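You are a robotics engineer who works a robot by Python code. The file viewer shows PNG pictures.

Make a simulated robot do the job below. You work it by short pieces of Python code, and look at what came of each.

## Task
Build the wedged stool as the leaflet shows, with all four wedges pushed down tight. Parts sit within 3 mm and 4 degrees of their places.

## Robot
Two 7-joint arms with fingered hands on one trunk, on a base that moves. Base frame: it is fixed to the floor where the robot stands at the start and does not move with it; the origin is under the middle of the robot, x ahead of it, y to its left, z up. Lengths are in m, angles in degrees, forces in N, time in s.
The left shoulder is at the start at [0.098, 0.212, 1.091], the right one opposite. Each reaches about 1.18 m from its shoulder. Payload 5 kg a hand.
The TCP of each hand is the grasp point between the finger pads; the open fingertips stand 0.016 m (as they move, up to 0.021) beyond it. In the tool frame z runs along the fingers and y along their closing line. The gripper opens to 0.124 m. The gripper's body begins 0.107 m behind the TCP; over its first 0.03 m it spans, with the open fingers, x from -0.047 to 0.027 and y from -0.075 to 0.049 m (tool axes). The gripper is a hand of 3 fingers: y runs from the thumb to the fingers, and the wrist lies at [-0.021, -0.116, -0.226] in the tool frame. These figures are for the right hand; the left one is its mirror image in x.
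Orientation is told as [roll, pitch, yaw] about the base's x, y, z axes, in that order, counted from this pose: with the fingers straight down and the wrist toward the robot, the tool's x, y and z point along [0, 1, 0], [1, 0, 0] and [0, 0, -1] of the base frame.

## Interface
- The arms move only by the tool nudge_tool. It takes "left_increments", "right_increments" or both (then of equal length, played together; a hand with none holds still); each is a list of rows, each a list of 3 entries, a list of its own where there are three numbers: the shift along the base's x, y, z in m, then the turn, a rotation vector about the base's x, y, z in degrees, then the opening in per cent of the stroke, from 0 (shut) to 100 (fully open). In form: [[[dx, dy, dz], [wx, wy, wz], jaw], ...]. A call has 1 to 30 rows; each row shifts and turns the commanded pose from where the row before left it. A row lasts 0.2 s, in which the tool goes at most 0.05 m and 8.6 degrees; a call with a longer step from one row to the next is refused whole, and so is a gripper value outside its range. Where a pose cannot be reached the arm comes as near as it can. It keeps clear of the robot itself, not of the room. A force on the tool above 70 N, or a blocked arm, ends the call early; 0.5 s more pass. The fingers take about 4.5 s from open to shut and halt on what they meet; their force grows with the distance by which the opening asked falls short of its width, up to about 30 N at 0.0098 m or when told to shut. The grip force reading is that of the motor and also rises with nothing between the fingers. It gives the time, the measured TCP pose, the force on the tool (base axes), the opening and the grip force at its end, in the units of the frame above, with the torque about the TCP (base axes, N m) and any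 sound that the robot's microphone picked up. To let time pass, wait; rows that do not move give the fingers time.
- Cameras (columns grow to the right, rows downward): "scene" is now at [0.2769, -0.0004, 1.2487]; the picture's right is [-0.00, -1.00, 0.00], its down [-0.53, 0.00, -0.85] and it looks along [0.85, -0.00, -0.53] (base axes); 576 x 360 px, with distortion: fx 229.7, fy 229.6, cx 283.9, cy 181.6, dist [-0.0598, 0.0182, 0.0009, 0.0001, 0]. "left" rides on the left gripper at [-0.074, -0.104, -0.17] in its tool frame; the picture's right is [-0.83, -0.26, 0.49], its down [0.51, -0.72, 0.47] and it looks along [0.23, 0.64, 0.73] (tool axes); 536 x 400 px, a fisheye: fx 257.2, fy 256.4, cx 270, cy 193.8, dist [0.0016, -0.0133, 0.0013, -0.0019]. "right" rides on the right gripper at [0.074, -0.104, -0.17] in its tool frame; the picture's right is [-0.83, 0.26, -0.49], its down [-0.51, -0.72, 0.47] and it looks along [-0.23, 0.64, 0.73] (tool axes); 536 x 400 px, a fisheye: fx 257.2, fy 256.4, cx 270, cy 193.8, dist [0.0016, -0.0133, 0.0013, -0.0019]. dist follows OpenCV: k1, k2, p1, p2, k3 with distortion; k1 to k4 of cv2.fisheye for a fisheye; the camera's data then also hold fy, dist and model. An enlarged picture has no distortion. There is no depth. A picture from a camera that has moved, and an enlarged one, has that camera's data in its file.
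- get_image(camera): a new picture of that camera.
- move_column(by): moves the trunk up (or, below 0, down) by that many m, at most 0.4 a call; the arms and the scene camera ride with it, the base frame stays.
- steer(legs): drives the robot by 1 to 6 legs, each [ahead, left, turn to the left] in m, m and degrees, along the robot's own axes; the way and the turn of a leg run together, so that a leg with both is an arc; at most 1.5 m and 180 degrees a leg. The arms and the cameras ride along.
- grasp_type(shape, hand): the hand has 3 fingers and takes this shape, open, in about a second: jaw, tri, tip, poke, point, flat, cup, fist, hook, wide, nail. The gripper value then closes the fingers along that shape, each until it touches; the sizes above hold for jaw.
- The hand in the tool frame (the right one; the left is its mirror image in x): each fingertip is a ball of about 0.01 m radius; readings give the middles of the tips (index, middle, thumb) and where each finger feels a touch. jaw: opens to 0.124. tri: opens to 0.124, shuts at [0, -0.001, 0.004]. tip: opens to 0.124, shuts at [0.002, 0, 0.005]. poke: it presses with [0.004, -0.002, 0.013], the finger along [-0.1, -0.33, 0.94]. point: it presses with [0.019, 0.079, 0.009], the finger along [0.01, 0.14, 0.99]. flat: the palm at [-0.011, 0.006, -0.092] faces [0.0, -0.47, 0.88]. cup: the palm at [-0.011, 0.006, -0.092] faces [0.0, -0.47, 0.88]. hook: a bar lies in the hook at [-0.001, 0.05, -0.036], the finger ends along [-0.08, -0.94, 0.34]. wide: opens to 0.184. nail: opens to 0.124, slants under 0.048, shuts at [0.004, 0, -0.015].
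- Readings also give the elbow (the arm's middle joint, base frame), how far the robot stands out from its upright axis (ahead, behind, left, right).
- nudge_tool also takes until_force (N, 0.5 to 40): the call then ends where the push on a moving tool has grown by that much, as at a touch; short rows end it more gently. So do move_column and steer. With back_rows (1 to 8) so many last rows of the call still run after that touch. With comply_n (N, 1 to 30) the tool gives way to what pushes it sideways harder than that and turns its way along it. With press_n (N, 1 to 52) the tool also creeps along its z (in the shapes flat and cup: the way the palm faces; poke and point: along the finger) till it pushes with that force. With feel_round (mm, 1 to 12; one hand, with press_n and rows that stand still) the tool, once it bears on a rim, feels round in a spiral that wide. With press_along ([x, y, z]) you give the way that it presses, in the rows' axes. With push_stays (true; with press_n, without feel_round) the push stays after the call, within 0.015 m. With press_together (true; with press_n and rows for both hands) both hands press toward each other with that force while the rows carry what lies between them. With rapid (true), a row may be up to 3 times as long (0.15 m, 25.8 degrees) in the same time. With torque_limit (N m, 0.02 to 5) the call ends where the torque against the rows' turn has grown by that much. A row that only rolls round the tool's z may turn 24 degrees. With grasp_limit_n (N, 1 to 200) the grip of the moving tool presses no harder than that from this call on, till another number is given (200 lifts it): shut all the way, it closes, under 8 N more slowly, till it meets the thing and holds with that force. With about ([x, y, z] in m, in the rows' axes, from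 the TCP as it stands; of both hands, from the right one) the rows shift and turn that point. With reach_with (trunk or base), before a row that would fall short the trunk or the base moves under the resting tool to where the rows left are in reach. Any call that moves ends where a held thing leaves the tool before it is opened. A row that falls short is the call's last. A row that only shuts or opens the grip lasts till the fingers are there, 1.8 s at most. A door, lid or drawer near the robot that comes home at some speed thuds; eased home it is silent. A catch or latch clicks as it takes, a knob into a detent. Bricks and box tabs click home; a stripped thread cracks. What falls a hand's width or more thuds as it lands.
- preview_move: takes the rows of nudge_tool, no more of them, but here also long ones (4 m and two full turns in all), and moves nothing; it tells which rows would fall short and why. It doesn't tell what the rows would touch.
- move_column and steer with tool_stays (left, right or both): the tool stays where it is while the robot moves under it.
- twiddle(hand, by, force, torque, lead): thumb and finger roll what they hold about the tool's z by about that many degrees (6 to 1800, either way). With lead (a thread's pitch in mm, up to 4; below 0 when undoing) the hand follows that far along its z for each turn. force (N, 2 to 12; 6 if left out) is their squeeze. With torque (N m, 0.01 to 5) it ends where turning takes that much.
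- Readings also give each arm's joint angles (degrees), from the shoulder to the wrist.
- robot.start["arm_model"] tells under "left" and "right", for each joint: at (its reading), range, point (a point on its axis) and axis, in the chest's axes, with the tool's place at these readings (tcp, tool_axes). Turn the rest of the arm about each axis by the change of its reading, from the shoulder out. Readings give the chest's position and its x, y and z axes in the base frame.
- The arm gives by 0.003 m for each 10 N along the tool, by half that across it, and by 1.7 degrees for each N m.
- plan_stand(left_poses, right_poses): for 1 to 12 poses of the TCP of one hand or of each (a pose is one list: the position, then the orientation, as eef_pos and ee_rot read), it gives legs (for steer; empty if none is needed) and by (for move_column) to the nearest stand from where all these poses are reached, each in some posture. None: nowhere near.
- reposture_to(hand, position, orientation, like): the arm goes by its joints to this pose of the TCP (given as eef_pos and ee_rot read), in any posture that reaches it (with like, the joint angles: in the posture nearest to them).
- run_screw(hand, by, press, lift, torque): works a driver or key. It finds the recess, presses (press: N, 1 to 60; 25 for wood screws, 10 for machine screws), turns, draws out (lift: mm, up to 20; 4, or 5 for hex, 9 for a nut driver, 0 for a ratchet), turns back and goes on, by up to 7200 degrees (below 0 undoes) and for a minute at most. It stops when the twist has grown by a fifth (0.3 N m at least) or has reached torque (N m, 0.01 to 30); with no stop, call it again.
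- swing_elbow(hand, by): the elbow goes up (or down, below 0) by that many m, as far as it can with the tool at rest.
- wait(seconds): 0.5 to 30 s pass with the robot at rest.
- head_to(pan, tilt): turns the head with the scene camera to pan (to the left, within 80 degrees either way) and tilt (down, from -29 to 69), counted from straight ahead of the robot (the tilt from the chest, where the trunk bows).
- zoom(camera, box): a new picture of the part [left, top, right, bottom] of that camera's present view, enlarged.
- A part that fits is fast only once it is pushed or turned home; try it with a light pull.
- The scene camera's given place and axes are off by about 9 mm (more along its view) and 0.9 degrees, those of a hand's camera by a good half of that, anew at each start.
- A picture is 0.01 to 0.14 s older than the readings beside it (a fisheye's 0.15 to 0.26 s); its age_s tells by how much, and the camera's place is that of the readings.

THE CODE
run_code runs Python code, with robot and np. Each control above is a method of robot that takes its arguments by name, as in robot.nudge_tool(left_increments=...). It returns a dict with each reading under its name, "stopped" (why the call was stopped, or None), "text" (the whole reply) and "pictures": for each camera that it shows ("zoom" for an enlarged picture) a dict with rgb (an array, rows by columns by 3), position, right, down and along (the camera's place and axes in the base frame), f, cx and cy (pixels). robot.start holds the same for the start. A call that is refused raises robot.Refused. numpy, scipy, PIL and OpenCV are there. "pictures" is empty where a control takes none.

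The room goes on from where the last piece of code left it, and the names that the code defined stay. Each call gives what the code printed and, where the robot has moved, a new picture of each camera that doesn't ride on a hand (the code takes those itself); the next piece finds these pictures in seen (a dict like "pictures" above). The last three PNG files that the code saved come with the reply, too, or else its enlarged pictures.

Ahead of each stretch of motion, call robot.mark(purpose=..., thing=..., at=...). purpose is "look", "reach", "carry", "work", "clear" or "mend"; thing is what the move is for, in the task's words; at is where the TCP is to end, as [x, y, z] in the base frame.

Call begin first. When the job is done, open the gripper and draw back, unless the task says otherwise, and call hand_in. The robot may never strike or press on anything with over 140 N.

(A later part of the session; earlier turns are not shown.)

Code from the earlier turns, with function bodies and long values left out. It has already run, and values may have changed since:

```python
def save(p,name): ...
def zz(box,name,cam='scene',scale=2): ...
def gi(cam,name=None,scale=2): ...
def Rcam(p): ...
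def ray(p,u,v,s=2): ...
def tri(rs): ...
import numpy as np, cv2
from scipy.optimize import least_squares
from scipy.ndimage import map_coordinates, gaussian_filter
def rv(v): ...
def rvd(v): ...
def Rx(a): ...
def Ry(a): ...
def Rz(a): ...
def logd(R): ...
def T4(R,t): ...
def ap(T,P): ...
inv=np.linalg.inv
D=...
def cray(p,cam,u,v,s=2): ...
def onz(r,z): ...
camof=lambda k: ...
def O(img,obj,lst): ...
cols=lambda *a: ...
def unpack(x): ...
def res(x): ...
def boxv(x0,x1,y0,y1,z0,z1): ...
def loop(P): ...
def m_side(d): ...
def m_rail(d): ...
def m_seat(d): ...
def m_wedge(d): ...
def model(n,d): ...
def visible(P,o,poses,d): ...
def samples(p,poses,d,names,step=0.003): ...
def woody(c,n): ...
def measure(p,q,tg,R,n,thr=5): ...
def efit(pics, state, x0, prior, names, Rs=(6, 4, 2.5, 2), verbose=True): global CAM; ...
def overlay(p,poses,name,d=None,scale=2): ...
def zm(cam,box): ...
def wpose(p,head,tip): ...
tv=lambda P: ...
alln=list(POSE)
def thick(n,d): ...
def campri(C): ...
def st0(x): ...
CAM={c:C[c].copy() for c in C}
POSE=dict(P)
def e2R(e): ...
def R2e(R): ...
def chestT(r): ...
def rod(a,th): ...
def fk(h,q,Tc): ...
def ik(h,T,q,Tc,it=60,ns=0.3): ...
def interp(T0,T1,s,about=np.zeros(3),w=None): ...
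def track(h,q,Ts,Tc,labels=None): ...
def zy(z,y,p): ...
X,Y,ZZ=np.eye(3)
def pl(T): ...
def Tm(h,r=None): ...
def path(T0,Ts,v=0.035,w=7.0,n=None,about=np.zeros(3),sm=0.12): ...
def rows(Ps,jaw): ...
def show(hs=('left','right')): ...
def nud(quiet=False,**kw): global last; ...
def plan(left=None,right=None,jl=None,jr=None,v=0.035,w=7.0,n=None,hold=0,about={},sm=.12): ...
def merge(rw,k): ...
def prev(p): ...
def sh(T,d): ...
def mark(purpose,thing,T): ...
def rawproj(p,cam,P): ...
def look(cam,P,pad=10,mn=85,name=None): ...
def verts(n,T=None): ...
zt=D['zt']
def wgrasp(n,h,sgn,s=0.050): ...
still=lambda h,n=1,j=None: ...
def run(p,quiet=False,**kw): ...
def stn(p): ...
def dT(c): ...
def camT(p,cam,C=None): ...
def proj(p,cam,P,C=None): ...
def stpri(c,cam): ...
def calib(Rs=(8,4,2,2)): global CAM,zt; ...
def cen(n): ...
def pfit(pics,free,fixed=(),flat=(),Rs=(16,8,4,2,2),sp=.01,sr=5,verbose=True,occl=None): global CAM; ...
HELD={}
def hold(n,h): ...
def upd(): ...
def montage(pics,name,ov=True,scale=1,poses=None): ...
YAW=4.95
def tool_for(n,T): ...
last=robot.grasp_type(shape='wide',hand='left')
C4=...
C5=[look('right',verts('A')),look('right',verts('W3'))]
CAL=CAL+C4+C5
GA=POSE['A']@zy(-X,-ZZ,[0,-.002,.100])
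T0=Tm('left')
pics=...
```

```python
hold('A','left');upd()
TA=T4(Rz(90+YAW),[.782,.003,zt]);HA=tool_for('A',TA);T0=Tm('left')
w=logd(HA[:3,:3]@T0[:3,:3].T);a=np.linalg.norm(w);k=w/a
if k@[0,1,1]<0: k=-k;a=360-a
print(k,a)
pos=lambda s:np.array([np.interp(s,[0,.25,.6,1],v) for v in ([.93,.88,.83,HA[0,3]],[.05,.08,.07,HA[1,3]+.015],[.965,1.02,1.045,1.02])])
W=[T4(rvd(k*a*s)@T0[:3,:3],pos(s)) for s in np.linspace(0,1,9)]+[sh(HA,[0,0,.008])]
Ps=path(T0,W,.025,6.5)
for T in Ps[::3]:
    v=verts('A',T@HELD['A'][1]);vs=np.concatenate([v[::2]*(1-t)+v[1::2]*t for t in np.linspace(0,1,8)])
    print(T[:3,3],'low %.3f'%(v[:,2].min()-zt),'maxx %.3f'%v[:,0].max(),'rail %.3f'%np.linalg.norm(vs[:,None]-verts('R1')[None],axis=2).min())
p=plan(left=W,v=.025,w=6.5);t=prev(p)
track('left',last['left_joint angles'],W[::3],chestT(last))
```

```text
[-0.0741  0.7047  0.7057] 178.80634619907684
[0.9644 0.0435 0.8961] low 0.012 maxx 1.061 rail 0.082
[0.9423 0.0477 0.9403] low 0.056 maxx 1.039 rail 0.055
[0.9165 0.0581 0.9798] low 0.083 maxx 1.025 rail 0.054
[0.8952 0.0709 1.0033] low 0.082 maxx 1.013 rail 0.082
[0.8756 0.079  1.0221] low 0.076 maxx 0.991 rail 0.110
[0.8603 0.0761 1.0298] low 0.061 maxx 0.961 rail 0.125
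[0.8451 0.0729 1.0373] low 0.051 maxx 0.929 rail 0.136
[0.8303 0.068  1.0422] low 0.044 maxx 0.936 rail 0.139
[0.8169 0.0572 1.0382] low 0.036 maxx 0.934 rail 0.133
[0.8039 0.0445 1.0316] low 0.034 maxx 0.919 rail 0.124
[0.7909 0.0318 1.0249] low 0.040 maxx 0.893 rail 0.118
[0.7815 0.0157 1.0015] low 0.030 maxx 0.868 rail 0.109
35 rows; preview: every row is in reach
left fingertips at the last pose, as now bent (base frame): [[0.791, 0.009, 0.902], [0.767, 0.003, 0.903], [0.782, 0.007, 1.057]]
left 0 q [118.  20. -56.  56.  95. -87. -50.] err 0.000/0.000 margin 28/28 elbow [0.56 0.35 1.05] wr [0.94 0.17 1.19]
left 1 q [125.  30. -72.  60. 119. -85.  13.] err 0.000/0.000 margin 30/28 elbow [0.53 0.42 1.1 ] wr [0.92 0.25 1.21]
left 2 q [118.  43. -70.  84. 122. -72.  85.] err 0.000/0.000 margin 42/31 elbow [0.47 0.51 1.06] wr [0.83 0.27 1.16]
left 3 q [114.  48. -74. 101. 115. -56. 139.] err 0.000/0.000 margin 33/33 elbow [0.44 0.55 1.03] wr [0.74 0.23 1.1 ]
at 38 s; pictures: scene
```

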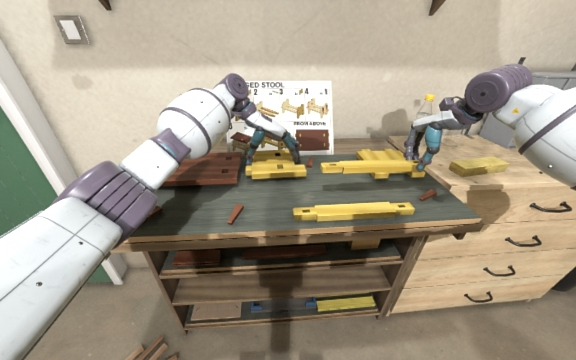

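```python
pos=lambda s:np.array([np.interp(s,[0,.25,.6,1],v) for v in ([.945,.885,.83,HA[0,3]],[.05,.075,.06,HA[1,3]+.01],[.945,1.02,1.06,1.02])])
W=[T4(rvd(k*a*s)@T0[:3,:3],pos(s)) for s in np.linspace(0,1,9)]+[sh(HA,[0,0,.012])]
p=plan(left=W,v=.03,w=7.3,n=30);print(max(np.linalg.norm(r[1]) for r in p['left_increments']));t=prev(p)
if 'every row' in t:
    run(p);upd();print(last['left_fingertips'])
    pics=[look('scene',verts('A')),look('right',np.r_[verts('A'),ap(POSE['R1'],[[.05,0,0]])]),look('left',ap(POSE['A'],[[0,-.085,0],[0,-.085,.19],[0,0,0],[0,0,.19]])),look('scene',verts('R1')),zm('right',[120,160,270,290])]
    pfit(pics,['A','R1'],['S','W3','R2','W2','B'],Rs=(40,24,16,8,4,2,2));montage(pics[:4],'a.png');print(inv(Tm('left'))@POSE['A'],inv(Tm('right'))@POSE['R1'],sep='\n')
```

```text
7.1848250809390235
30 rows; preview: every row is in reach
left fingertips at the last pose, as now bent (base frame): [[0.791, 0.01, 0.907], [0.767, 0.003, 0.907], [0.782, 0.007, 1.062]]
left p [0.7822, 0.0071, 0.9837] e [-30.7, 89.0, 64.4] F [-0.1, -0.4, -2.5] M [-0.04, -0.02, 0.01] gap 0.1344 gf 30.2 q [95.0, 40.0, -45.0, 101.0, 100.0, -74.0, 145.0] elb [0.4383, 0.4985, 0.9167]
t 44.2 stopped: None | left_touch: [[-0.0091, 0.0685, -0.0032], [0.0162, 0.0685, 0.0046], [0.0001, -0.0712, -0.005]] | right_touch: [[0.0092, 0.0123, 0.0049], [-0.0147, 0.0118, 0.0049], [0.0001, -0.0153, 0.0041]] | left joints allow a turn about the tool's z of: [360.0, -70.0]
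[[-0.0091, 0.0762, 0.0011], [0.0156, 0.0748, 0.0047], [-0.0013, -0.0777, -0.0015]]
fit: s/A n300 0.29 s/R1 n148 0.16 s/S n61 0.21 s/W3 n74 0.10 s/R2 n170 0.17 s/W2 n68 0.14 s/B n69 0.14 r/A n31 0.37 r/R1 n125 0.16 r/S n94 0.14 r/W3 n74 0.13 r/B n87 0.26 l/A n125 0.18 l/W3 n74 0.23 l/B n207 0.15 s/R1 n246 0.24 s/W3 n16 0.07 s/R2 n58 0.18 s/B n222 0.16 r/R1 n75 0.18 r/B n74 0.30
A moved mm [-0.1  0.2  2.8] deg [-0.81 -0.37  1.04] sd [0.1 0.1 0.1] [0.04 0.04 0.05]
R1 moved mm [ 3.8  2.5 -1.1] deg [-0.08  0.16 -1.89] sd [0.1 0.1 0.1] [0.03 0.11 0.03]
  st left [ 0.5  2.4 -0.2] [-0.23  0.1   0.15]
  st right [-0.2  0.   0.3] [0.08 0.04 0.07]
  st scene [0.1 0.1 0.1] [-0.01  0.01 -0.02]
[[ 0.0095  0.9999 -0.0045  0.0005]
 [ 0.0246 -0.0047 -0.9997  0.0985]
 [-0.9997  0.0094 -0.0246  0.0066]
 [ 0.      0.      0.      1.    ]]
[[ 0.9987 -0.0018  0.0513  0.1233]
 [-0.0015 -1.     -0.0065 -0.0015]
 [ 0.0513  0.0064 -0.9987  0.014 ]
 [ 0.      0.      0.      1.    ]]
at 44 s; pictures: scene, a.png
```

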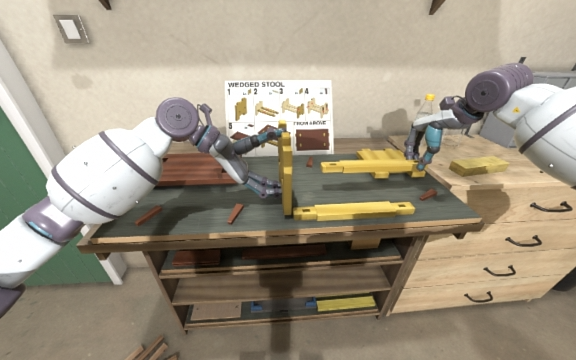

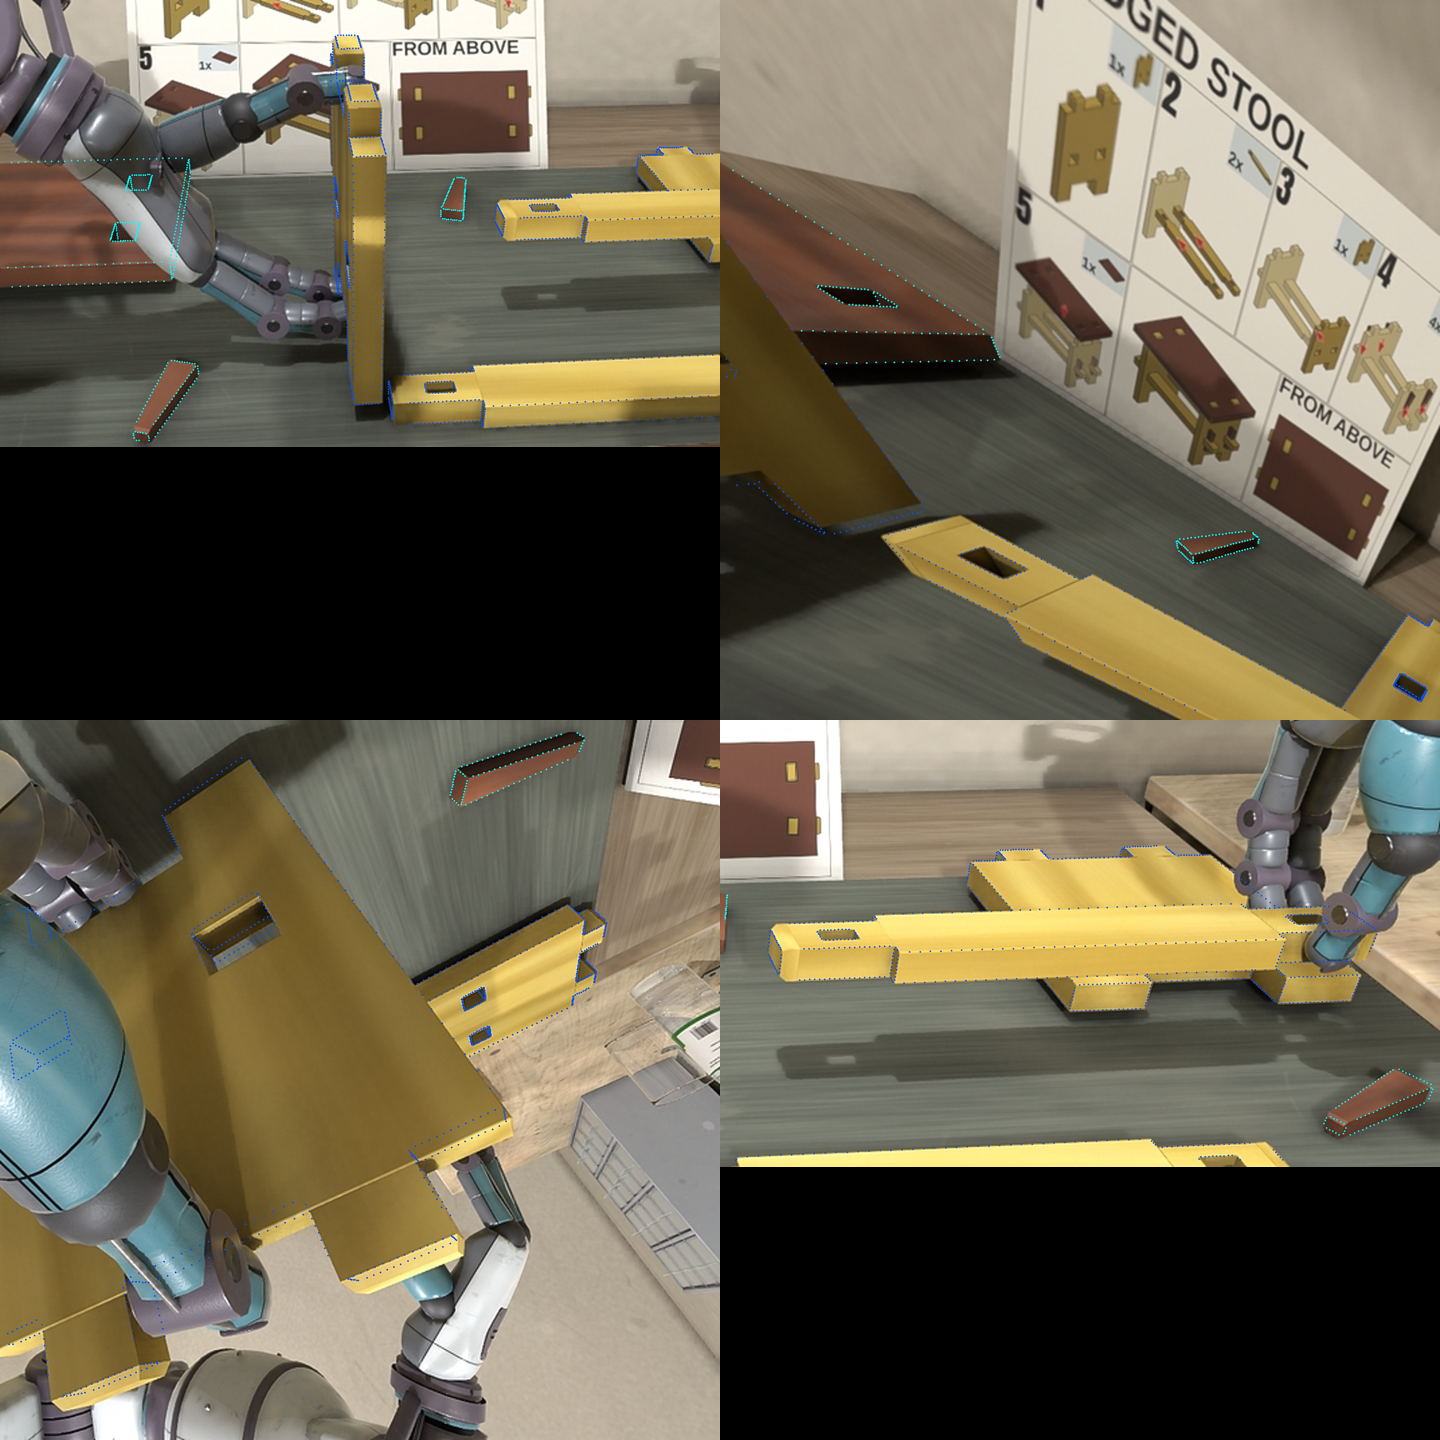

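```python
def polarity(p,poses,d,n,q,tg):
    h,w=p['rgb'].shape[:2];m=np.zeros((h*2,w*2),np.uint8);Ti=inv(camT(p,p['cam']));yel=n[0] in 'ABR'
    for k,T in poses.items():
        if (k[0] in 'ABR')!=yel: continue
        for v in model(k,d)[1]:
            P=ap(T,v)
            if ap(Ti,P)[:,2].min()<0.01: continue
            u=(proj(p,p['cam'],P)*2*8).clip(-1e7,1e7).astype(np.int32);cv2.fillConvexPoly(m,cv2.convexHull(u),1,shift=3)
    nr=np.c_[-tg[:,1],tg[:,0]];f=lambda s:m[np.round((q[:,1]+s*nr[:,1])*2).astype(int),np.round((q[:,0]+s*nr[:,0])*2).astype(int)].astype(int)
    return f(1.5)-f(-1.5)
def measure(p,q,tg,R,n,pol,thr=4):
    if 'sm' not in p: p['sm']=gaussian_filter(p['rgb'].astype(np.float32),(0.6,0.6,0))
    nr=np.c_[-tg[:,1],tg[:,0]];s=np.arange(-R-4,R+4.01,0.25)
    pts=q[:,None,None,:]+s[None,:,None,None]*nr[:,None,None,:]+np.arange(-2,3)[None,None,:,None]*tg[:,None,None,:]
    pr=np.stack([map_coordinates(p['sm'][...,c],[pts[...,1],pts[...,0]],order=1,mode='nearest').mean(2) for c in range(3)],-1)
    g=np.linalg.norm(gaussian_filter(pr,(0,2,0),order=(0,1,0)),axis=2)*4
    pk=np.zeros_like(g,bool);pk[:,1:-1]=(g[:,1:-1]>=g[:,:-2])&(g[:,1:-1]>g[:,2:]);pk&=(abs(s)<=R)
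    wd=woody(pr,n);lo=np.roll(wd,12,1);hi=np.roll(wd,-12,1);po=pol[:,None]
    pk&=np.where(po>0,hi&~lo,np.where(po<0,lo&~hi,(lo&hi)&(R<7)))
    sc=np.where(pk&(g>thr),np.sqrt(g)*np.exp(-(s/R)**2),0);j=sc.argmax(1).clip(1,len(s)-2);i=np.arange(len(q));ok=sc[i,j]>0
    a,b,c=g[i,j-1],g[i,j],g[i,j+1];off=s[j]+0.25*0.5*(a-c)/np.minimum(a-2*b+c,-1e-9)
    return ok,q+nr*off[:,None],nr
def efit(pics,state,x0,prior,names,Rs=(6,4,2.5,2),verbose=True):
    global CAM
    x=np.array(x0,float);keep=CAM
    try:
      for R in Rs:
        d,C,pf=state(x);CAM=C;M=[];tot=[]
        for p in pics:
            ps=pf(p)
            for n,(ii,tt,q,tg) in samples(p,ps,d,[n for n in names if n in ps]).items():
                if len(ii)==0: continue
                ok,m,nr=measure(p,q,tg,R,n,polarity(p,ps,d,n,q,tg))
                if ok.any(): M.append((p,n,ii[ok],tt[ok],m[ok],nr[ok]));tot.append(len(ok))
        def f(x,split=False):
            d,C,pf=state(x);Es={n:model(n,d)[0] for n in names};r=[];pc={}
            for p,n,ii,tt,m,nr in M:
                if id(p) not in pc: pc[id(p)]=pf(p)
                E=Es[n];q=proj(p,p['cam'],ap(pc[id(p)][n],E[ii,0]*(1-tt)+E[ii,1]*tt),C);r.append(((q-m)*nr).sum(1))
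            if split: return r
            r=np.concatenate(r);c=max(0.5,R/3)
            return np.r_[np.sign(r)*c*np.sqrt(np.log1p((r/c)**2))/max(0.7,R/5),prior(x)]
        s=least_squares(f,x,x_scale='jac',max_nfev=15);x=s.x
    finally: CAM=keep
    r=f(x,True)
    if verbose: print('fit:',' '.join('%s/%s %d/%d %.2f'%(m[0]['cam'][0],m[1],len(a),t,np.median(abs(a))) for m,a,t in zip(M,r,tot) if t>12))
    efit.sd=np.sqrt(np.diag(np.linalg.pinv(s.jac.T@s.jac)))
    return x
upd()
pics.append(look('right',ap(POSE['A'],[[0,-.045,.079],[0,-.085,0]])))
pfit(pics,['A','R1'],['S','W3','R2','W2','B'],Rs=(40,24,16,8,4,2,2));montage([pics[i] for i in (0,1,2,5)],'a.png');print(inv(Tm('left'))@POSE['A'],inv(Tm('right'))@POSE['R1'],sep='\n')
gi('right','b.png');print(POSE['A'])
```

```text
fit: s/A 225/348 0.52 s/R1 145/148 0.17 s/S 56/193 0.24 s/W3 74/74 0.12 s/R2 159/172 0.18 s/W2 66/68 0.19 s/B 67/70 0.15 r/A 44/53 0.36 r/R1 107/125 0.12 r/S 90/96 0.09 r/W3 70/74 0.11 r/B 70/87 0.26 l/A 219/334 0.18 l/W3 73/74 0.20 l/B 198/208 0.12 s/R1 232/277 0.23 s/W3 18/18 0.07 s/R2 58/58 0.18 s/B 208/229 0.17 r/R1 75/82 0.21 r/B 67/80 0.25 r/A 47/53 0.32 r/R1 44/64 0.12 r/S 87/96 0.17 r/W3 71/74 0.20
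A moved mm [-0.2  0.7  6.6] deg [-0.85 -0.43  1.18] sd [0.1 0.1 0.1] [0.04 0.03 0.05]
R1 moved mm [ 3.7  2.5 -1.1] deg [-0.08  0.15 -1.89] sd [0.1 0.1 0.1] [0.03 0.1  0.03]
  st left [ 0.5  2.8 -0.9] [-0.2   0.06  0.14]
  st right [-0.3  0.3  0.3] [0.13 0.07 0.07]
  st scene [0.  0.1 0. ] [-0.01  0.01 -0.01]
[[ 0.0117  0.9999 -0.0035  0.0004]
 [ 0.0253 -0.0038 -0.9997  0.0947]
 [-0.9996  0.0117 -0.0253  0.0061]
 [ 0.      0.      0.      1.    ]]
[[ 0.9987 -0.0019  0.0513  0.1233]
 [-0.0015 -1.     -0.0066 -0.0015]
 [ 0.0513  0.0065 -0.9987  0.014 ]
 [ 0.      0.      0.      1.    ]]
[[-0.1004 -0.9949 -0.0063  0.7831]
 [ 0.9949 -0.1005  0.0098  0.0024]
 [-0.0104 -0.0053  0.9999  0.8889]
 [ 0.      0.      0.      1.    ]]
at 44 s; pictures: a.png, b.png
```

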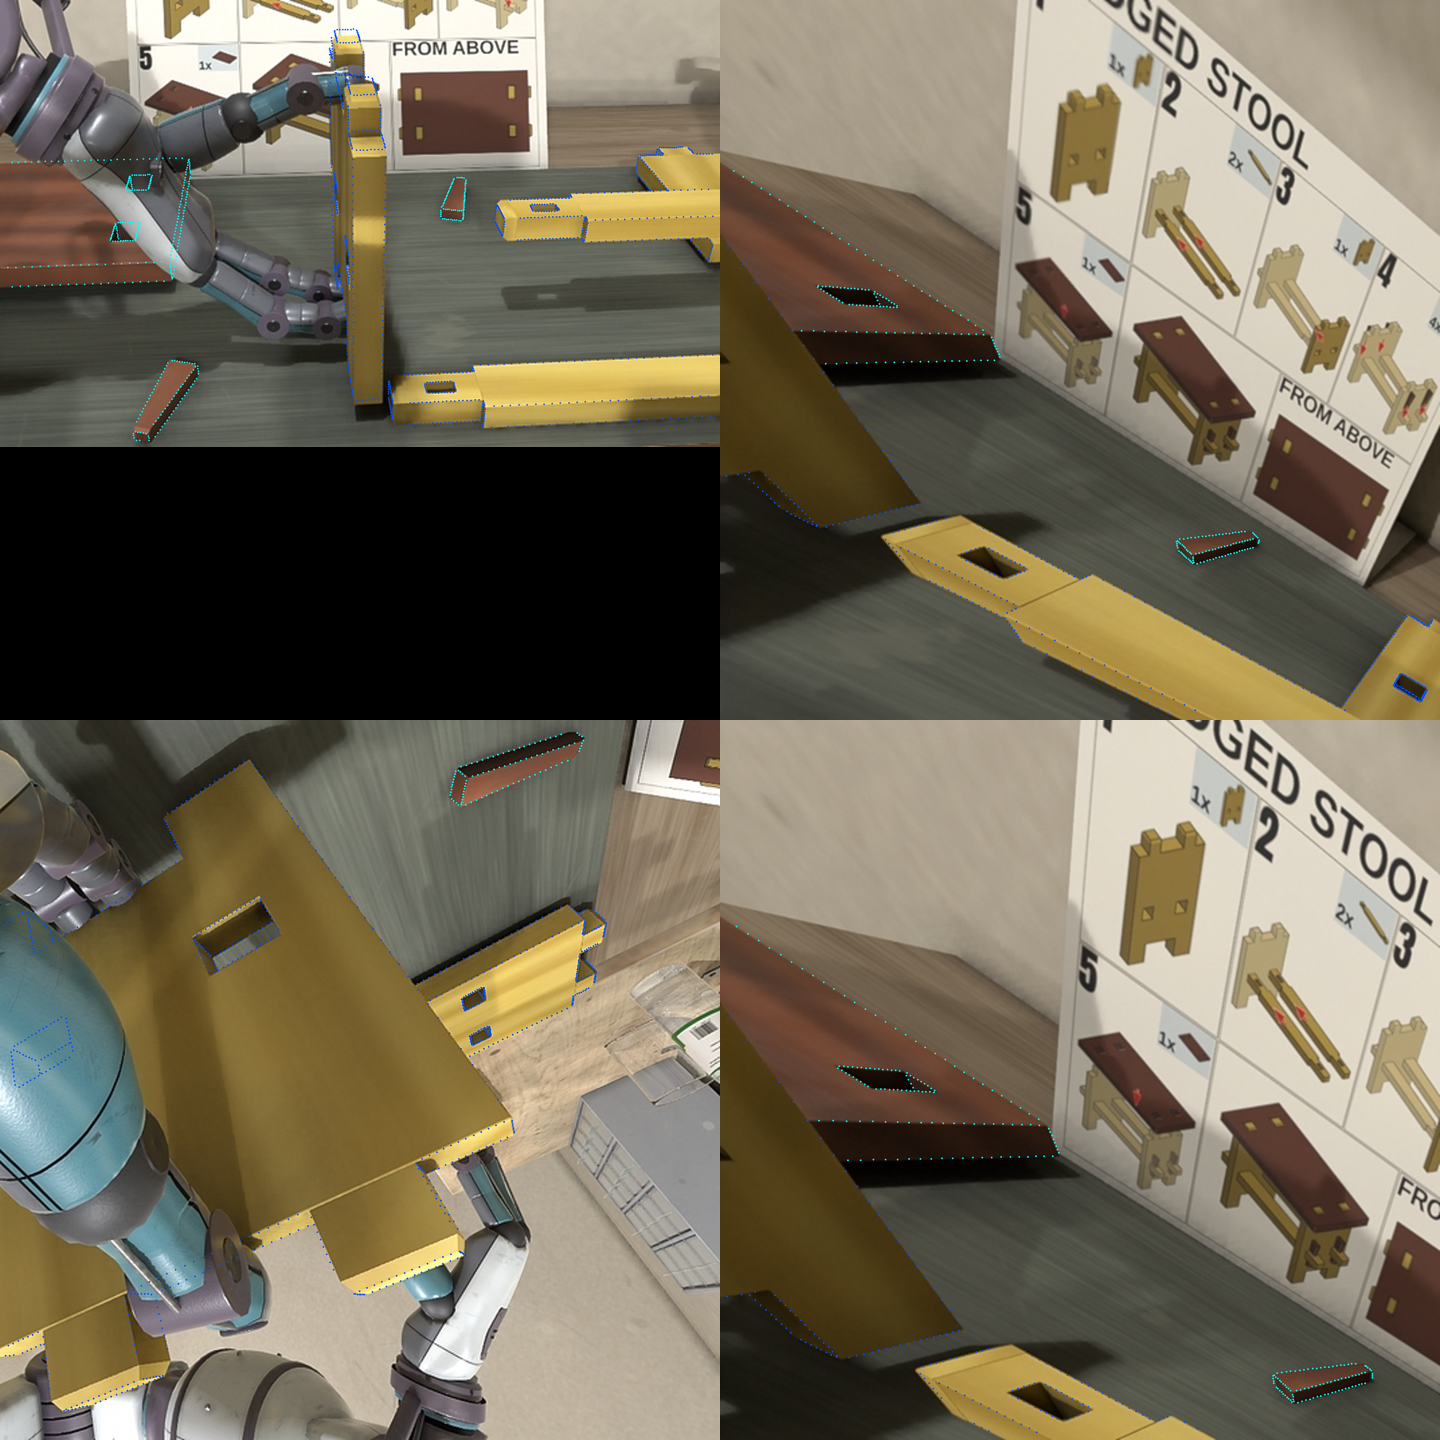

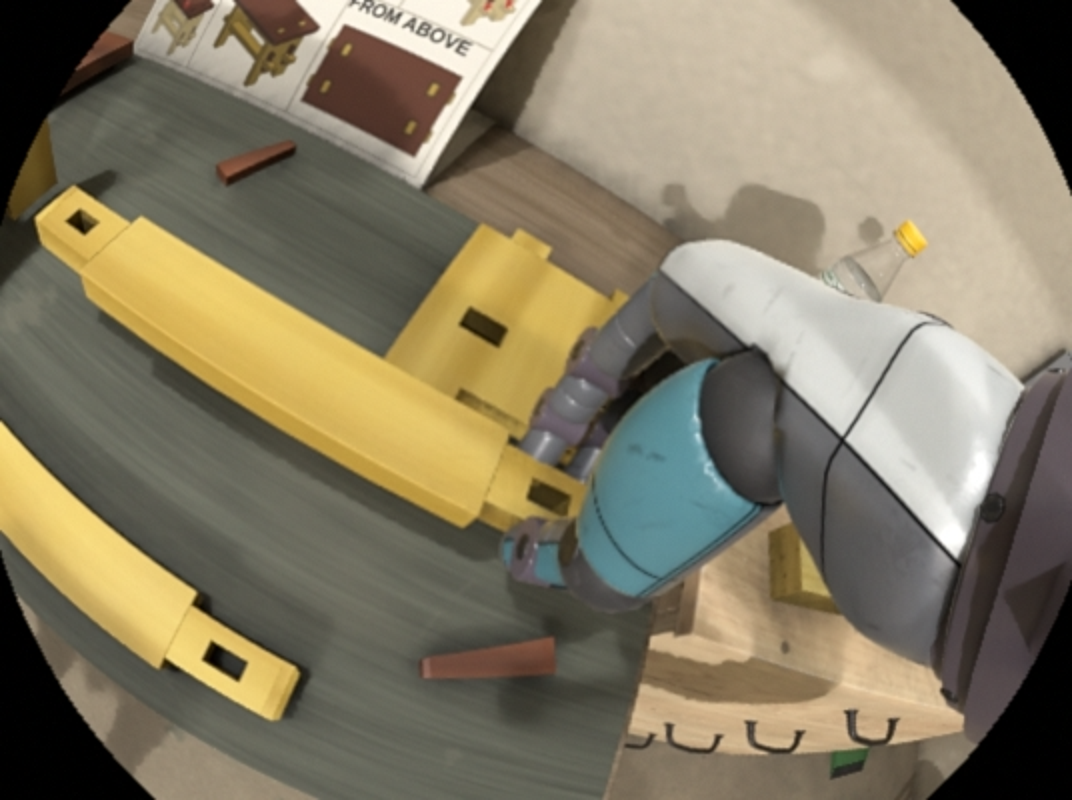

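```python
print([p['age_s'] for p in pics],[p['position'] for p in pics])
def lookA(): return look('left',ap(POSE['A'],[[0,-.085,0],[0,-.085,.19],[0,0,0],[0,0,.19]]))
pics=[look('scene',verts('A')),zm('right',[5,60,130,190]),lookA(),look('scene',verts('R1')),zm('right',[120,160,270,290])]
print([p['age_s'] for p in pics],[p['position'] for p in pics])
pfit(pics,['A','R1'],['S','W3','R2','W2','B'],Rs=(16,8,4,2,2))
```

```text
[0.032, 0.233, 0.232, 0.032, 0.233, 0.233] [array([ 0.2768, -0.0004,  1.2502]), array([ 0.7516, -0.3283,  1.1296]), array([0.8406, 0.1832, 1.0916]), array([ 0.2768, -0.0004,  1.2502]), array([ 0.7516, -0.3283,  1.1296]), array([ 0.7516, -0.3283,  1.1296])]
[0.032, 0.233, 0.232, 0.032, 0.233] [array([ 0.2768, -0.0004,  1.2502]), array([ 0.7516, -0.3283,  1.1296]), array([0.8406, 0.1832, 1.0916]), array([ 0.2768, -0.0004,  1.2502]), array([ 0.7516, -0.3283,  1.1296])]
fit: s/A 237/348 0.42 s/R1 145/148 0.18 s/S 58/194 0.24 s/W3 74/74 0.09 s/R2 161/172 0.20 s/W2 59/61 0.14 s/B 68/70 0.11 r/A 31/56 0.31 r/R1 107/126 0.13 r/S 90/96 0.12 r/W3 70/74 0.09 r/B 66/87 0.19 l/A 209/334 0.20 l/W3 73/74 0.27 l/B 202/208 0.15 s/R1 230/277 0.24 s/W3 43/43 0.10 s/R2 56/56 0.17 s/B 212/229 0.16 r/R1 75/82 0.17 r/B 69/80 0.25
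A moved mm [-0.  -0.3 -1. ] deg [-0.03  0.01 -0.28] sd [0.1 0.1 0.1] [0.04 0.04 0.05]
R1 moved mm [ 0.  0. -0.] deg [0.02 0.02 0.01] sd [0.1 0.1 0.1] [0.03 0.1  0.03]
  st left [0.2 2.2 0.1] [-0.22  0.13  0.21]
  st right [-0.2 -0.1  0.1] [0.07 0.04 0.07]
  st scene [0.  0.1 0. ] [-0.02  0.01 -0.01]
at 44 s; pictures: 189_zoom.png, 191_zoom.png, 192_zoom.png
```

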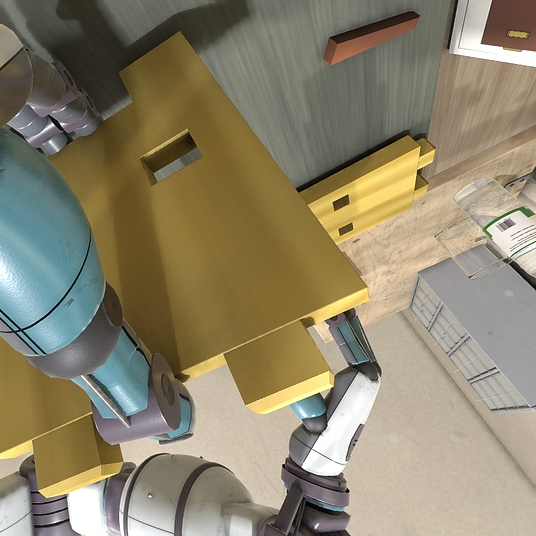

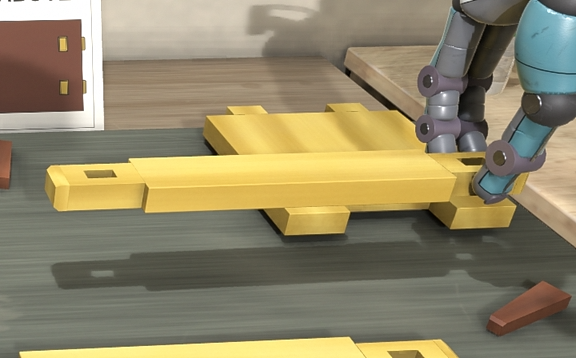

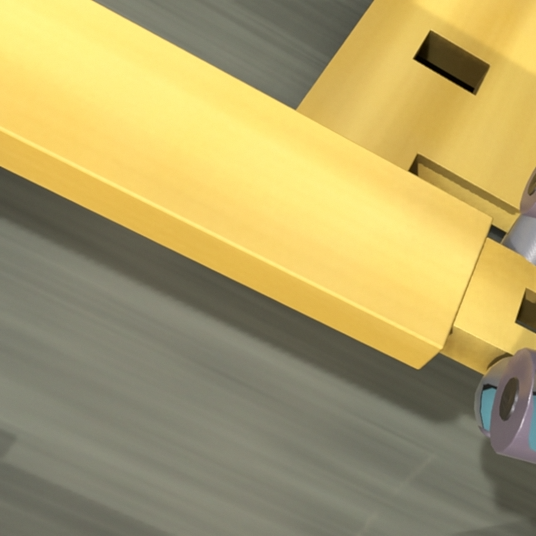

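```python
POSE['A'][2,3]=.885;hold('A','left');hold('R1','right')
def railin(far,out=0.): return POSE['A']@T4(np.eye(3),[-D['T']/2-D['Ls']-out,-D['hy'] if far else D['hy'],D['hz']])
HA=tool_for('A',TA)
run(plan(left=sh(HA,[0,0,-.004]),v=.004,w=1),until_force=5);upd();print(POSE['A'])
TRt=TA@T4(np.eye(3),[-D['T']/2-D['L']-.025,-D['hy'],D['hz']]);mark('carry','first rail',tool_for('R1',TRt))
run(plan(right=tool_for('R1',TRt),v=.02,hold=3));upd()
pics=[look('scene',verts('A')),zm('right',[5,60,130,190]),lookA(),look('scene',verts('R1')),zm('right',[120,160,270,290]),look('left',verts('W3'))]
pfit(pics,['A','R1'],['S','W3','R2','W2','B'],Rs=(40,24,16,8,4,2,2));montage(pics[:4],'a.png');print(POSE['A'],inv(Tm('right'))@POSE['R1'],sep='\n')
```

```text
left p [0.78, 0.007, 0.9675] e [-4.4, 88.5, 90.5] F [1.2, 0.8, 0.0] M [0.03, 0.03, 0.01] gap 0.1345 gf 29.9 q [94.0, 40.0, -45.0, 101.0, 99.0, -73.0, 144.0] elb [0.4362, 0.4948, 0.9132]
t 46.5 stopped: stopped in row 7 (left hand): the force on the tool changed by as much as was asked; the commanded pose now lies on the row's line, as far along as the tool got | left_touch: [[-0.01, 0.0676, -0.003], [0.0149, 0.0676, 0.0048], [-0.0005, -0.072, -0.0062]] | right_touch: [[0.0071, 0.0128, 0.0049], [-0.0148, 0.012, 0.0041], [0.0, -0.0158, 0.0038]] | left joints allow a turn about the tool's z of: [360.0, -80.0] | stopped in row 7 (left hand): the force on the tool changed by as much as was asked; the commanded pose now lies on the row's line, as far along as the tool got
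[[-0.0922 -0.9957  0.0017  0.78  ]
 [ 0.9957 -0.0922 -0.0001  0.003 ]
 [ 0.0003  0.0017  1.      0.8687]
 [ 0.      0.      0.      1.    ]]
right p [0.8558, -0.3076, 0.9572] e [2.9, 0.3, 5.1] F [0.4, 1.1, -1.4] M [-0.11, -0.03, 0.04] gap 0.0194 gf 30.0 q [110.0, 54.0, -56.0, 96.0, -115.0, 79.0, -147.0] elb [0.3997, -0.5806, 1.0254]
t 48.6 stopped: None | left_mean force: [0.1, -0.11, 0.61] | left_touch: [[-0.0093, 0.0679, -0.0033], [0.0151, 0.0679, 0.0054], [0.0003, -0.072, -0.006]] | right_mean force: [0.11, -0.03, -0.89] | right_touch: [[0.0073, 0.0115, 0.0048], [-0.0137, 0.0117, 0.0041], [0.0005, -0.0163, 0.0042]] | right joints allow a turn about the tool's z of: [330.0, -20.0]
fit: s/A 278/349 0.39 s/R1 167/170 0.18 s/S 28/193 0.30 s/W3 74/74 0.08 s/R2 159/171 0.21 s/W2 68/70 0.19 s/B 70/73 0.11 r/A 87/129 0.24 r/R1 108/109 0.38 r/S 80/90 0.24 r/W3 71/74 0.12 l/A 204/335 0.21 l/W3 73/74 0.22 l/B 198/208 0.13 s/A 57/63 0.31 s/R1 212/267 0.20 s/W3 74/74 0.11 s/R2 46/46 0.15 s/B 182/237 0.15 r/R1 91/102 0.19 r/B 33/33 0.18 l/W3 72/74 0.19
A moved mm [1.  0.1 1.5] deg [-0.35 -0.05  0.1 ] sd [0.1 0.1 0.1] [0.03 0.03 0.04]
R1 moved mm [  5.4  -4.5 -30.3] deg [-14.19  -0.75  -2.48] sd [0.1 0.1 0.1] [0.04 0.11 0.05]
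  st left [0.1 0.4 0.8] [-0.09  0.05  0.16]
  st right [-0.  -0.1 -0.8] [ 0.14 -0.04  0.09]
  st scene [ 0.   0.1 -0. ] [-0.01  0.   -0.  ]
[[-0.0956 -0.9954  0.0008  0.7811]
 [ 0.9954 -0.0956  0.0061  0.0025]
 [-0.0059  0.0014  1.      0.8702]
 [ 0.      0.      0.      1.    ]]
[[ 0.9549  0.0418  0.2941  0.1168]
 [ 0.0413 -0.9991  0.0081  0.0037]
 [ 0.2942  0.0044 -0.9557  0.044 ]
 [ 0.      0.      0.      1.    ]]
at 49 s; pictures: scene, a.png
```

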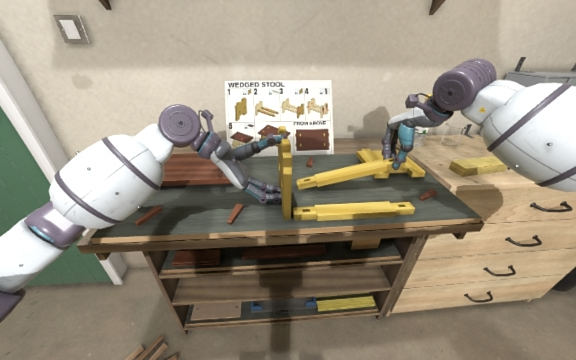

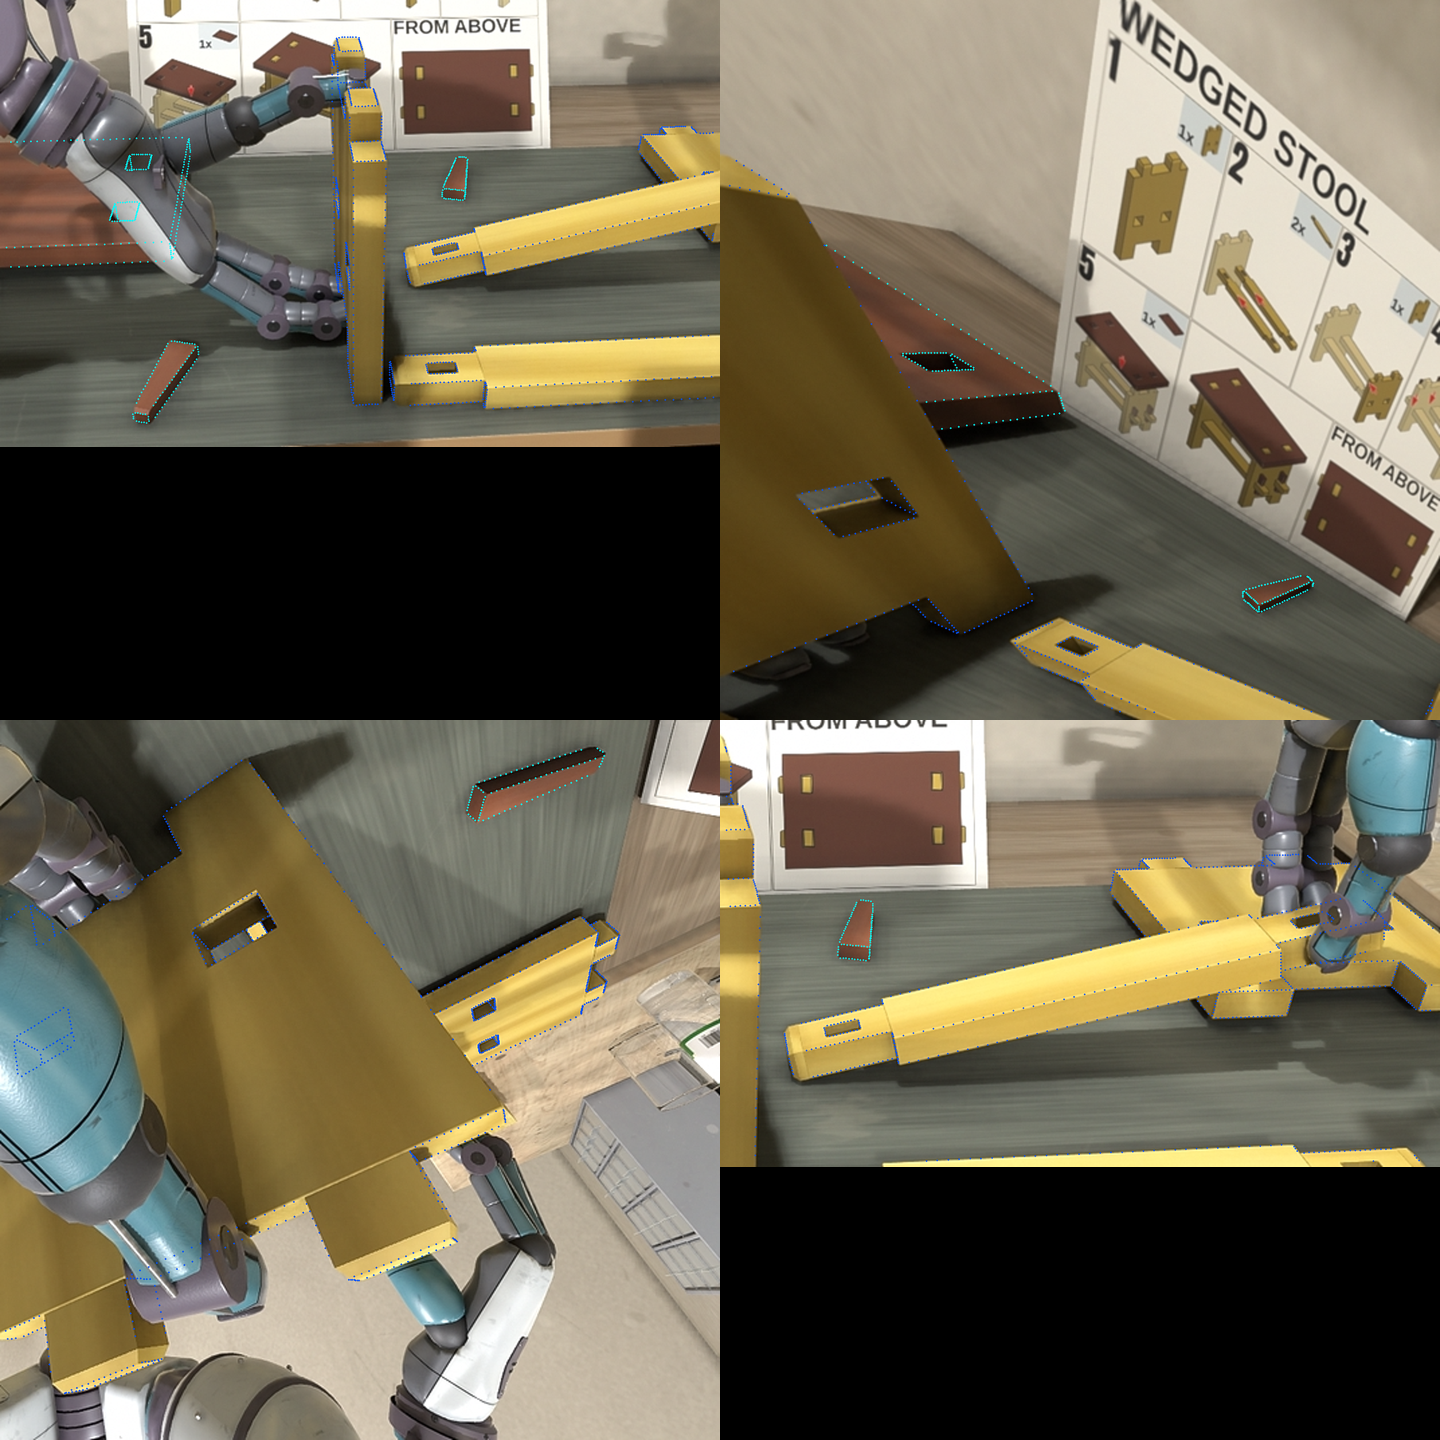

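```python
hold('A','left');hold('R1','right');print(verts('R1')[:,2].min()-zt)
TRl=T4(Rz(90+YAW),[.82,-.195,zt+D['Tr']/2+.0035]);H=tool_for('R1',TRl);mark('mend','first rail',H)
tipl=ap(HELD['R1'][1],[.15,0,0])
run(plan(right=H,v=.015,w=3,about={'right':tipl}),quiet=True)
run(plan(right=sh(H,[0,0,-.007]),v=.004),until_force=3);upd()
pics=[look('scene',verts('R1')),zm('right',[20,160,270,330])]
pfit(pics,['R1'],['R2','B'],Rs=(24,16,8,4,2));print(POSE['R1'],verts('R1')[:,2].min()-zt);montage(pics,'a.png')
```

```text
0.00346513985398067
right p [0.8332, -0.3183, 0.8893] e [17.0, -0.5, 7.0] F [1.1, 0.9, 0.9] M [-0.11, -0.05, 0.02] gap 0.0203 gf 30.2 q [98.0, 60.0, -52.0, 97.0, -104.0, 65.0, -150.0] elb [0.3432, -0.612, 0.9891]
t 51.4 stopped: stopped in row 3 (right hand): the force on the tool changed by as much as was asked; the commanded pose now lies on the row's line, as far along as the tool got | left_touch: [[-0.01, 0.068, -0.0033], [0.015, 0.068, 0.0043], [-0.0001, -0.0722, -0.0068]] | right_touch: [[0.0073, 0.0121, 0.0051], [-0.0143, 0.0128, 0.0071], [0.0005, -0.0154, 0.0041]] | right joints allow a turn about the tool's z of: [340.0, -10.0] | stopped in row 3 (right hand): the force on the tool changed by as much as was asked; the commanded pose now lies on the row's line, as far along as the tool got
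fit: s/R1 236/277 0.17 s/R2 258/271 0.17 s/B 174/292 0.13 r/R1 181/226 0.10 r/R2 159/193 0.09 r/B 28/67 0.09
R1 moved mm [-8.9 -1.1  0.1] deg [-0.38 -0.97  3.85] sd [0.1 0.1 0.1] [0.05 0.16 0.05]
  st right [ 0.4 -0.4  0.3] [0.02 0.06 0.04]
  st scene [-0.   0.1 -0.1] [0.01 0.   0.01]
[[-0.1475 -0.9889 -0.0181  0.8129]
 [ 0.989  -0.1476  0.0078 -0.1953]
 [-0.0104 -0.0168  0.9998  0.8814]
 [ 0.      0.      0.      1.    ]] 0.0007192376736380179
at 51 s; pictures: scene, a.png
```

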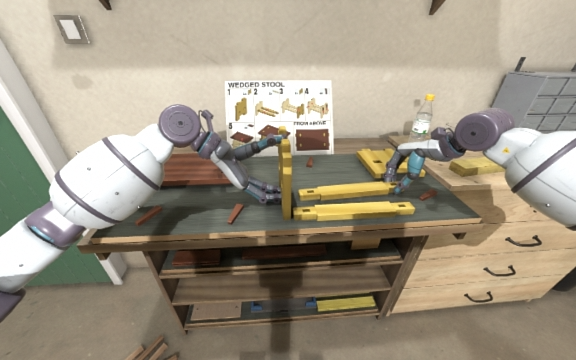

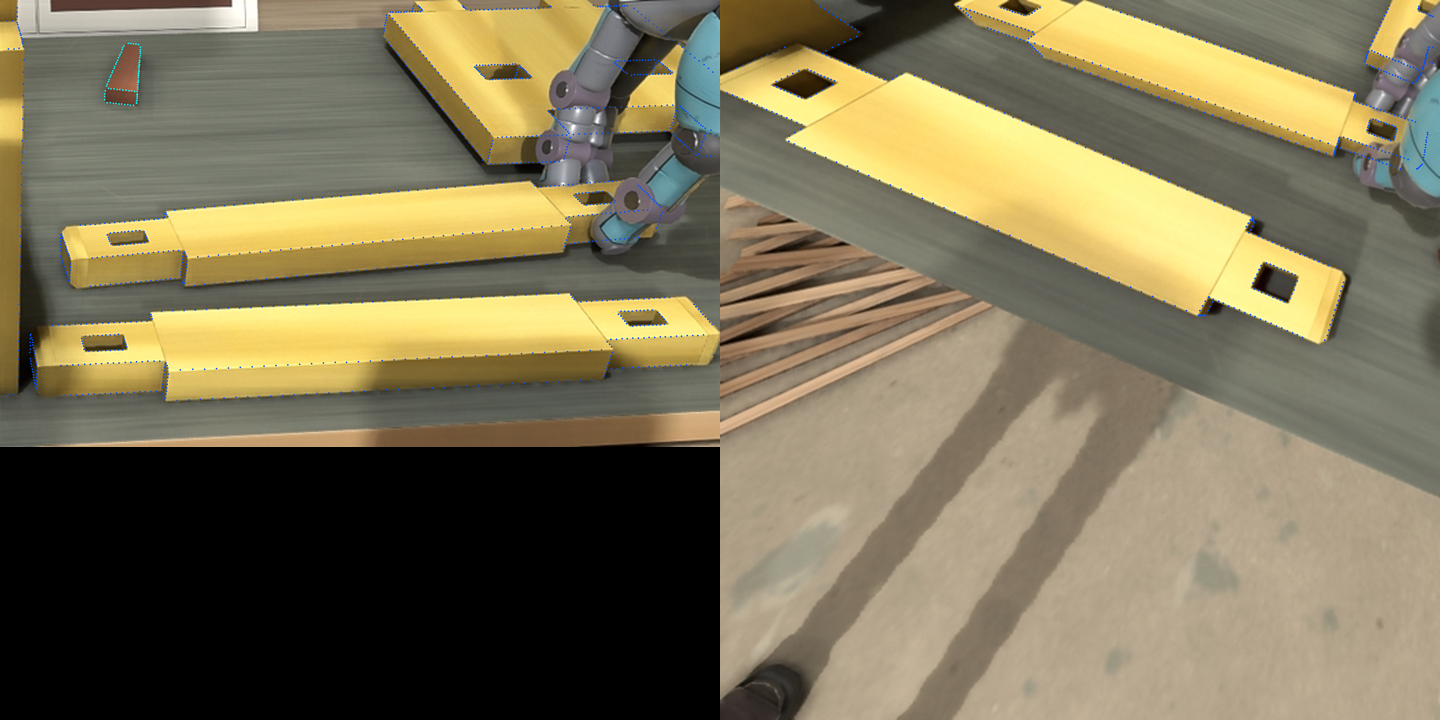

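```python
def flatten(n):
    T=POSE[n].copy();up={'R':2,'S':2,'W':1,'A':2,'B':2}[n[0]];u=T[:3,up]*np.sign(T[2,up]);c=ap(T,cen(n));R=rv(np.cross(u,ZZ));T=T4(R,c-R@c)@T
    T[2,3]=zt+(0 if n in 'AB' else thick(n,D)/2);POSE[n]=T
del HELD['R1'];flatten('R1')
nud(right_increments=still('right',1,30),quiet=True)
G=POSE['R1']@zy(-ZZ,-Y,[.025,0,0]);G[2,3]=zt+.0165;mark('mend','first rail',G);T0=Tm('right')
run(plan(right=[sh(T0,[0,0,.026]),sh(G,[0,0,.028])],jr=lambda s:30+min(1,max(0,s-.15)*2)*15,v=.025,hold=2));print(last['right_fingertips'])
pics=[look('scene',verts('R1')),zm('right',[20,160,270,330]),zm('right',[40,30,220,220]),look('scene',verts('A')),lookA()]
pfit(pics,['R1','A'],['R2','B','W3','S'],flat=['R1'],Rs=(24,16,8,4,2));print(POSE['R1'],POSE['A']);montage(pics[:4],'a.png')
for p in pics[1:3]+pics[4:]: p['objs']=['R2','B','W3','S']
CALN=pics[1:3]+pics[4:]
```

```text
right p [0.8102, -0.1712, 0.9128] e [-0.1, 0.3, 8.7] F [0.3, -0.9, -0.3] M [-0.02, -0.02, 0.01] gap 0.0542 gf 0.0 q [108.0, 47.0, -60.0, 108.0, -124.0, 83.0, -135.0] elb [0.4359, -0.5384, 0.9984]
t 55.5 stopped: None | left_mean force: [-0.38, -0.01, 0.41] | left_touch: [[-0.0096, 0.0677, -0.0031], [0.0152, 0.0681, 0.0046], [-0.0002, -0.0716, -0.0058]] | right_mean force: [0.27, -0.31, 0.29] | right joints allow a turn about the tool's z of: [320.0, -30.0]
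[[0.0084, 0.0382, 0.0051], [-0.0148, 0.0383, 0.0051], [-0.0005, -0.0395, 0.0033]]
fit: s/R1 263/277 0.14 s/A 27/36 0.29 s/R2 220/271 0.24 s/B 186/243 0.75 s/W3 74/74 0.32 r/R1 118/152 0.12 r/A 58/75 0.19 r/R2 136/167 0.16 r/R1 80/85 0.09 r/A 211/270 0.25 r/W3 57/74 0.22 s/R1 161/177 0.17 s/A 271/349 0.43 s/R2 149/171 0.21 s/B 40/101 0.31 s/W3 74/74 0.07 s/S 29/193 0.37 l/R1 15/15 0.56 l/A 206/332 0.26 l/B 195/208 0.40 l/W3 73/74 0.13
R1 moved mm [ 0.5 -0.  -0. ] deg [-0.   -0.   -0.68] sd [ 0.1  0.1 10. ] [5.   5.   0.03]
A moved mm [ 0.4  0.  -0.2] deg [ 0.09  0.01 -0.  ] sd [0.1 0.1 0.1] [0.03 0.03 0.03]
  st left [ 1.2 -0.   0.8] [-0.11 -0.13  0.24]
  st right [-0.9  0.4 -1. ] [ 0.03  0.01 -0.03]
  st scene [ 0.1 -0.1 -0.1] [-0.02  0.    0.04]
[[-0.1358 -0.9907 -0.      0.8134]
 [ 0.9907 -0.1358  0.     -0.1953]
 [-0.     -0.      1.      0.8789]
 [ 0.      0.      0.      1.    ]] [[-0.0904 -0.9959  0.0011  0.7813]
 [ 0.9959 -0.0904  0.0063  0.0025]
 [-0.0061  0.0017  1.      0.8701]
 [ 0.      0.      0.      1.    ]]
at 56 s; pictures: scene, a.png
```

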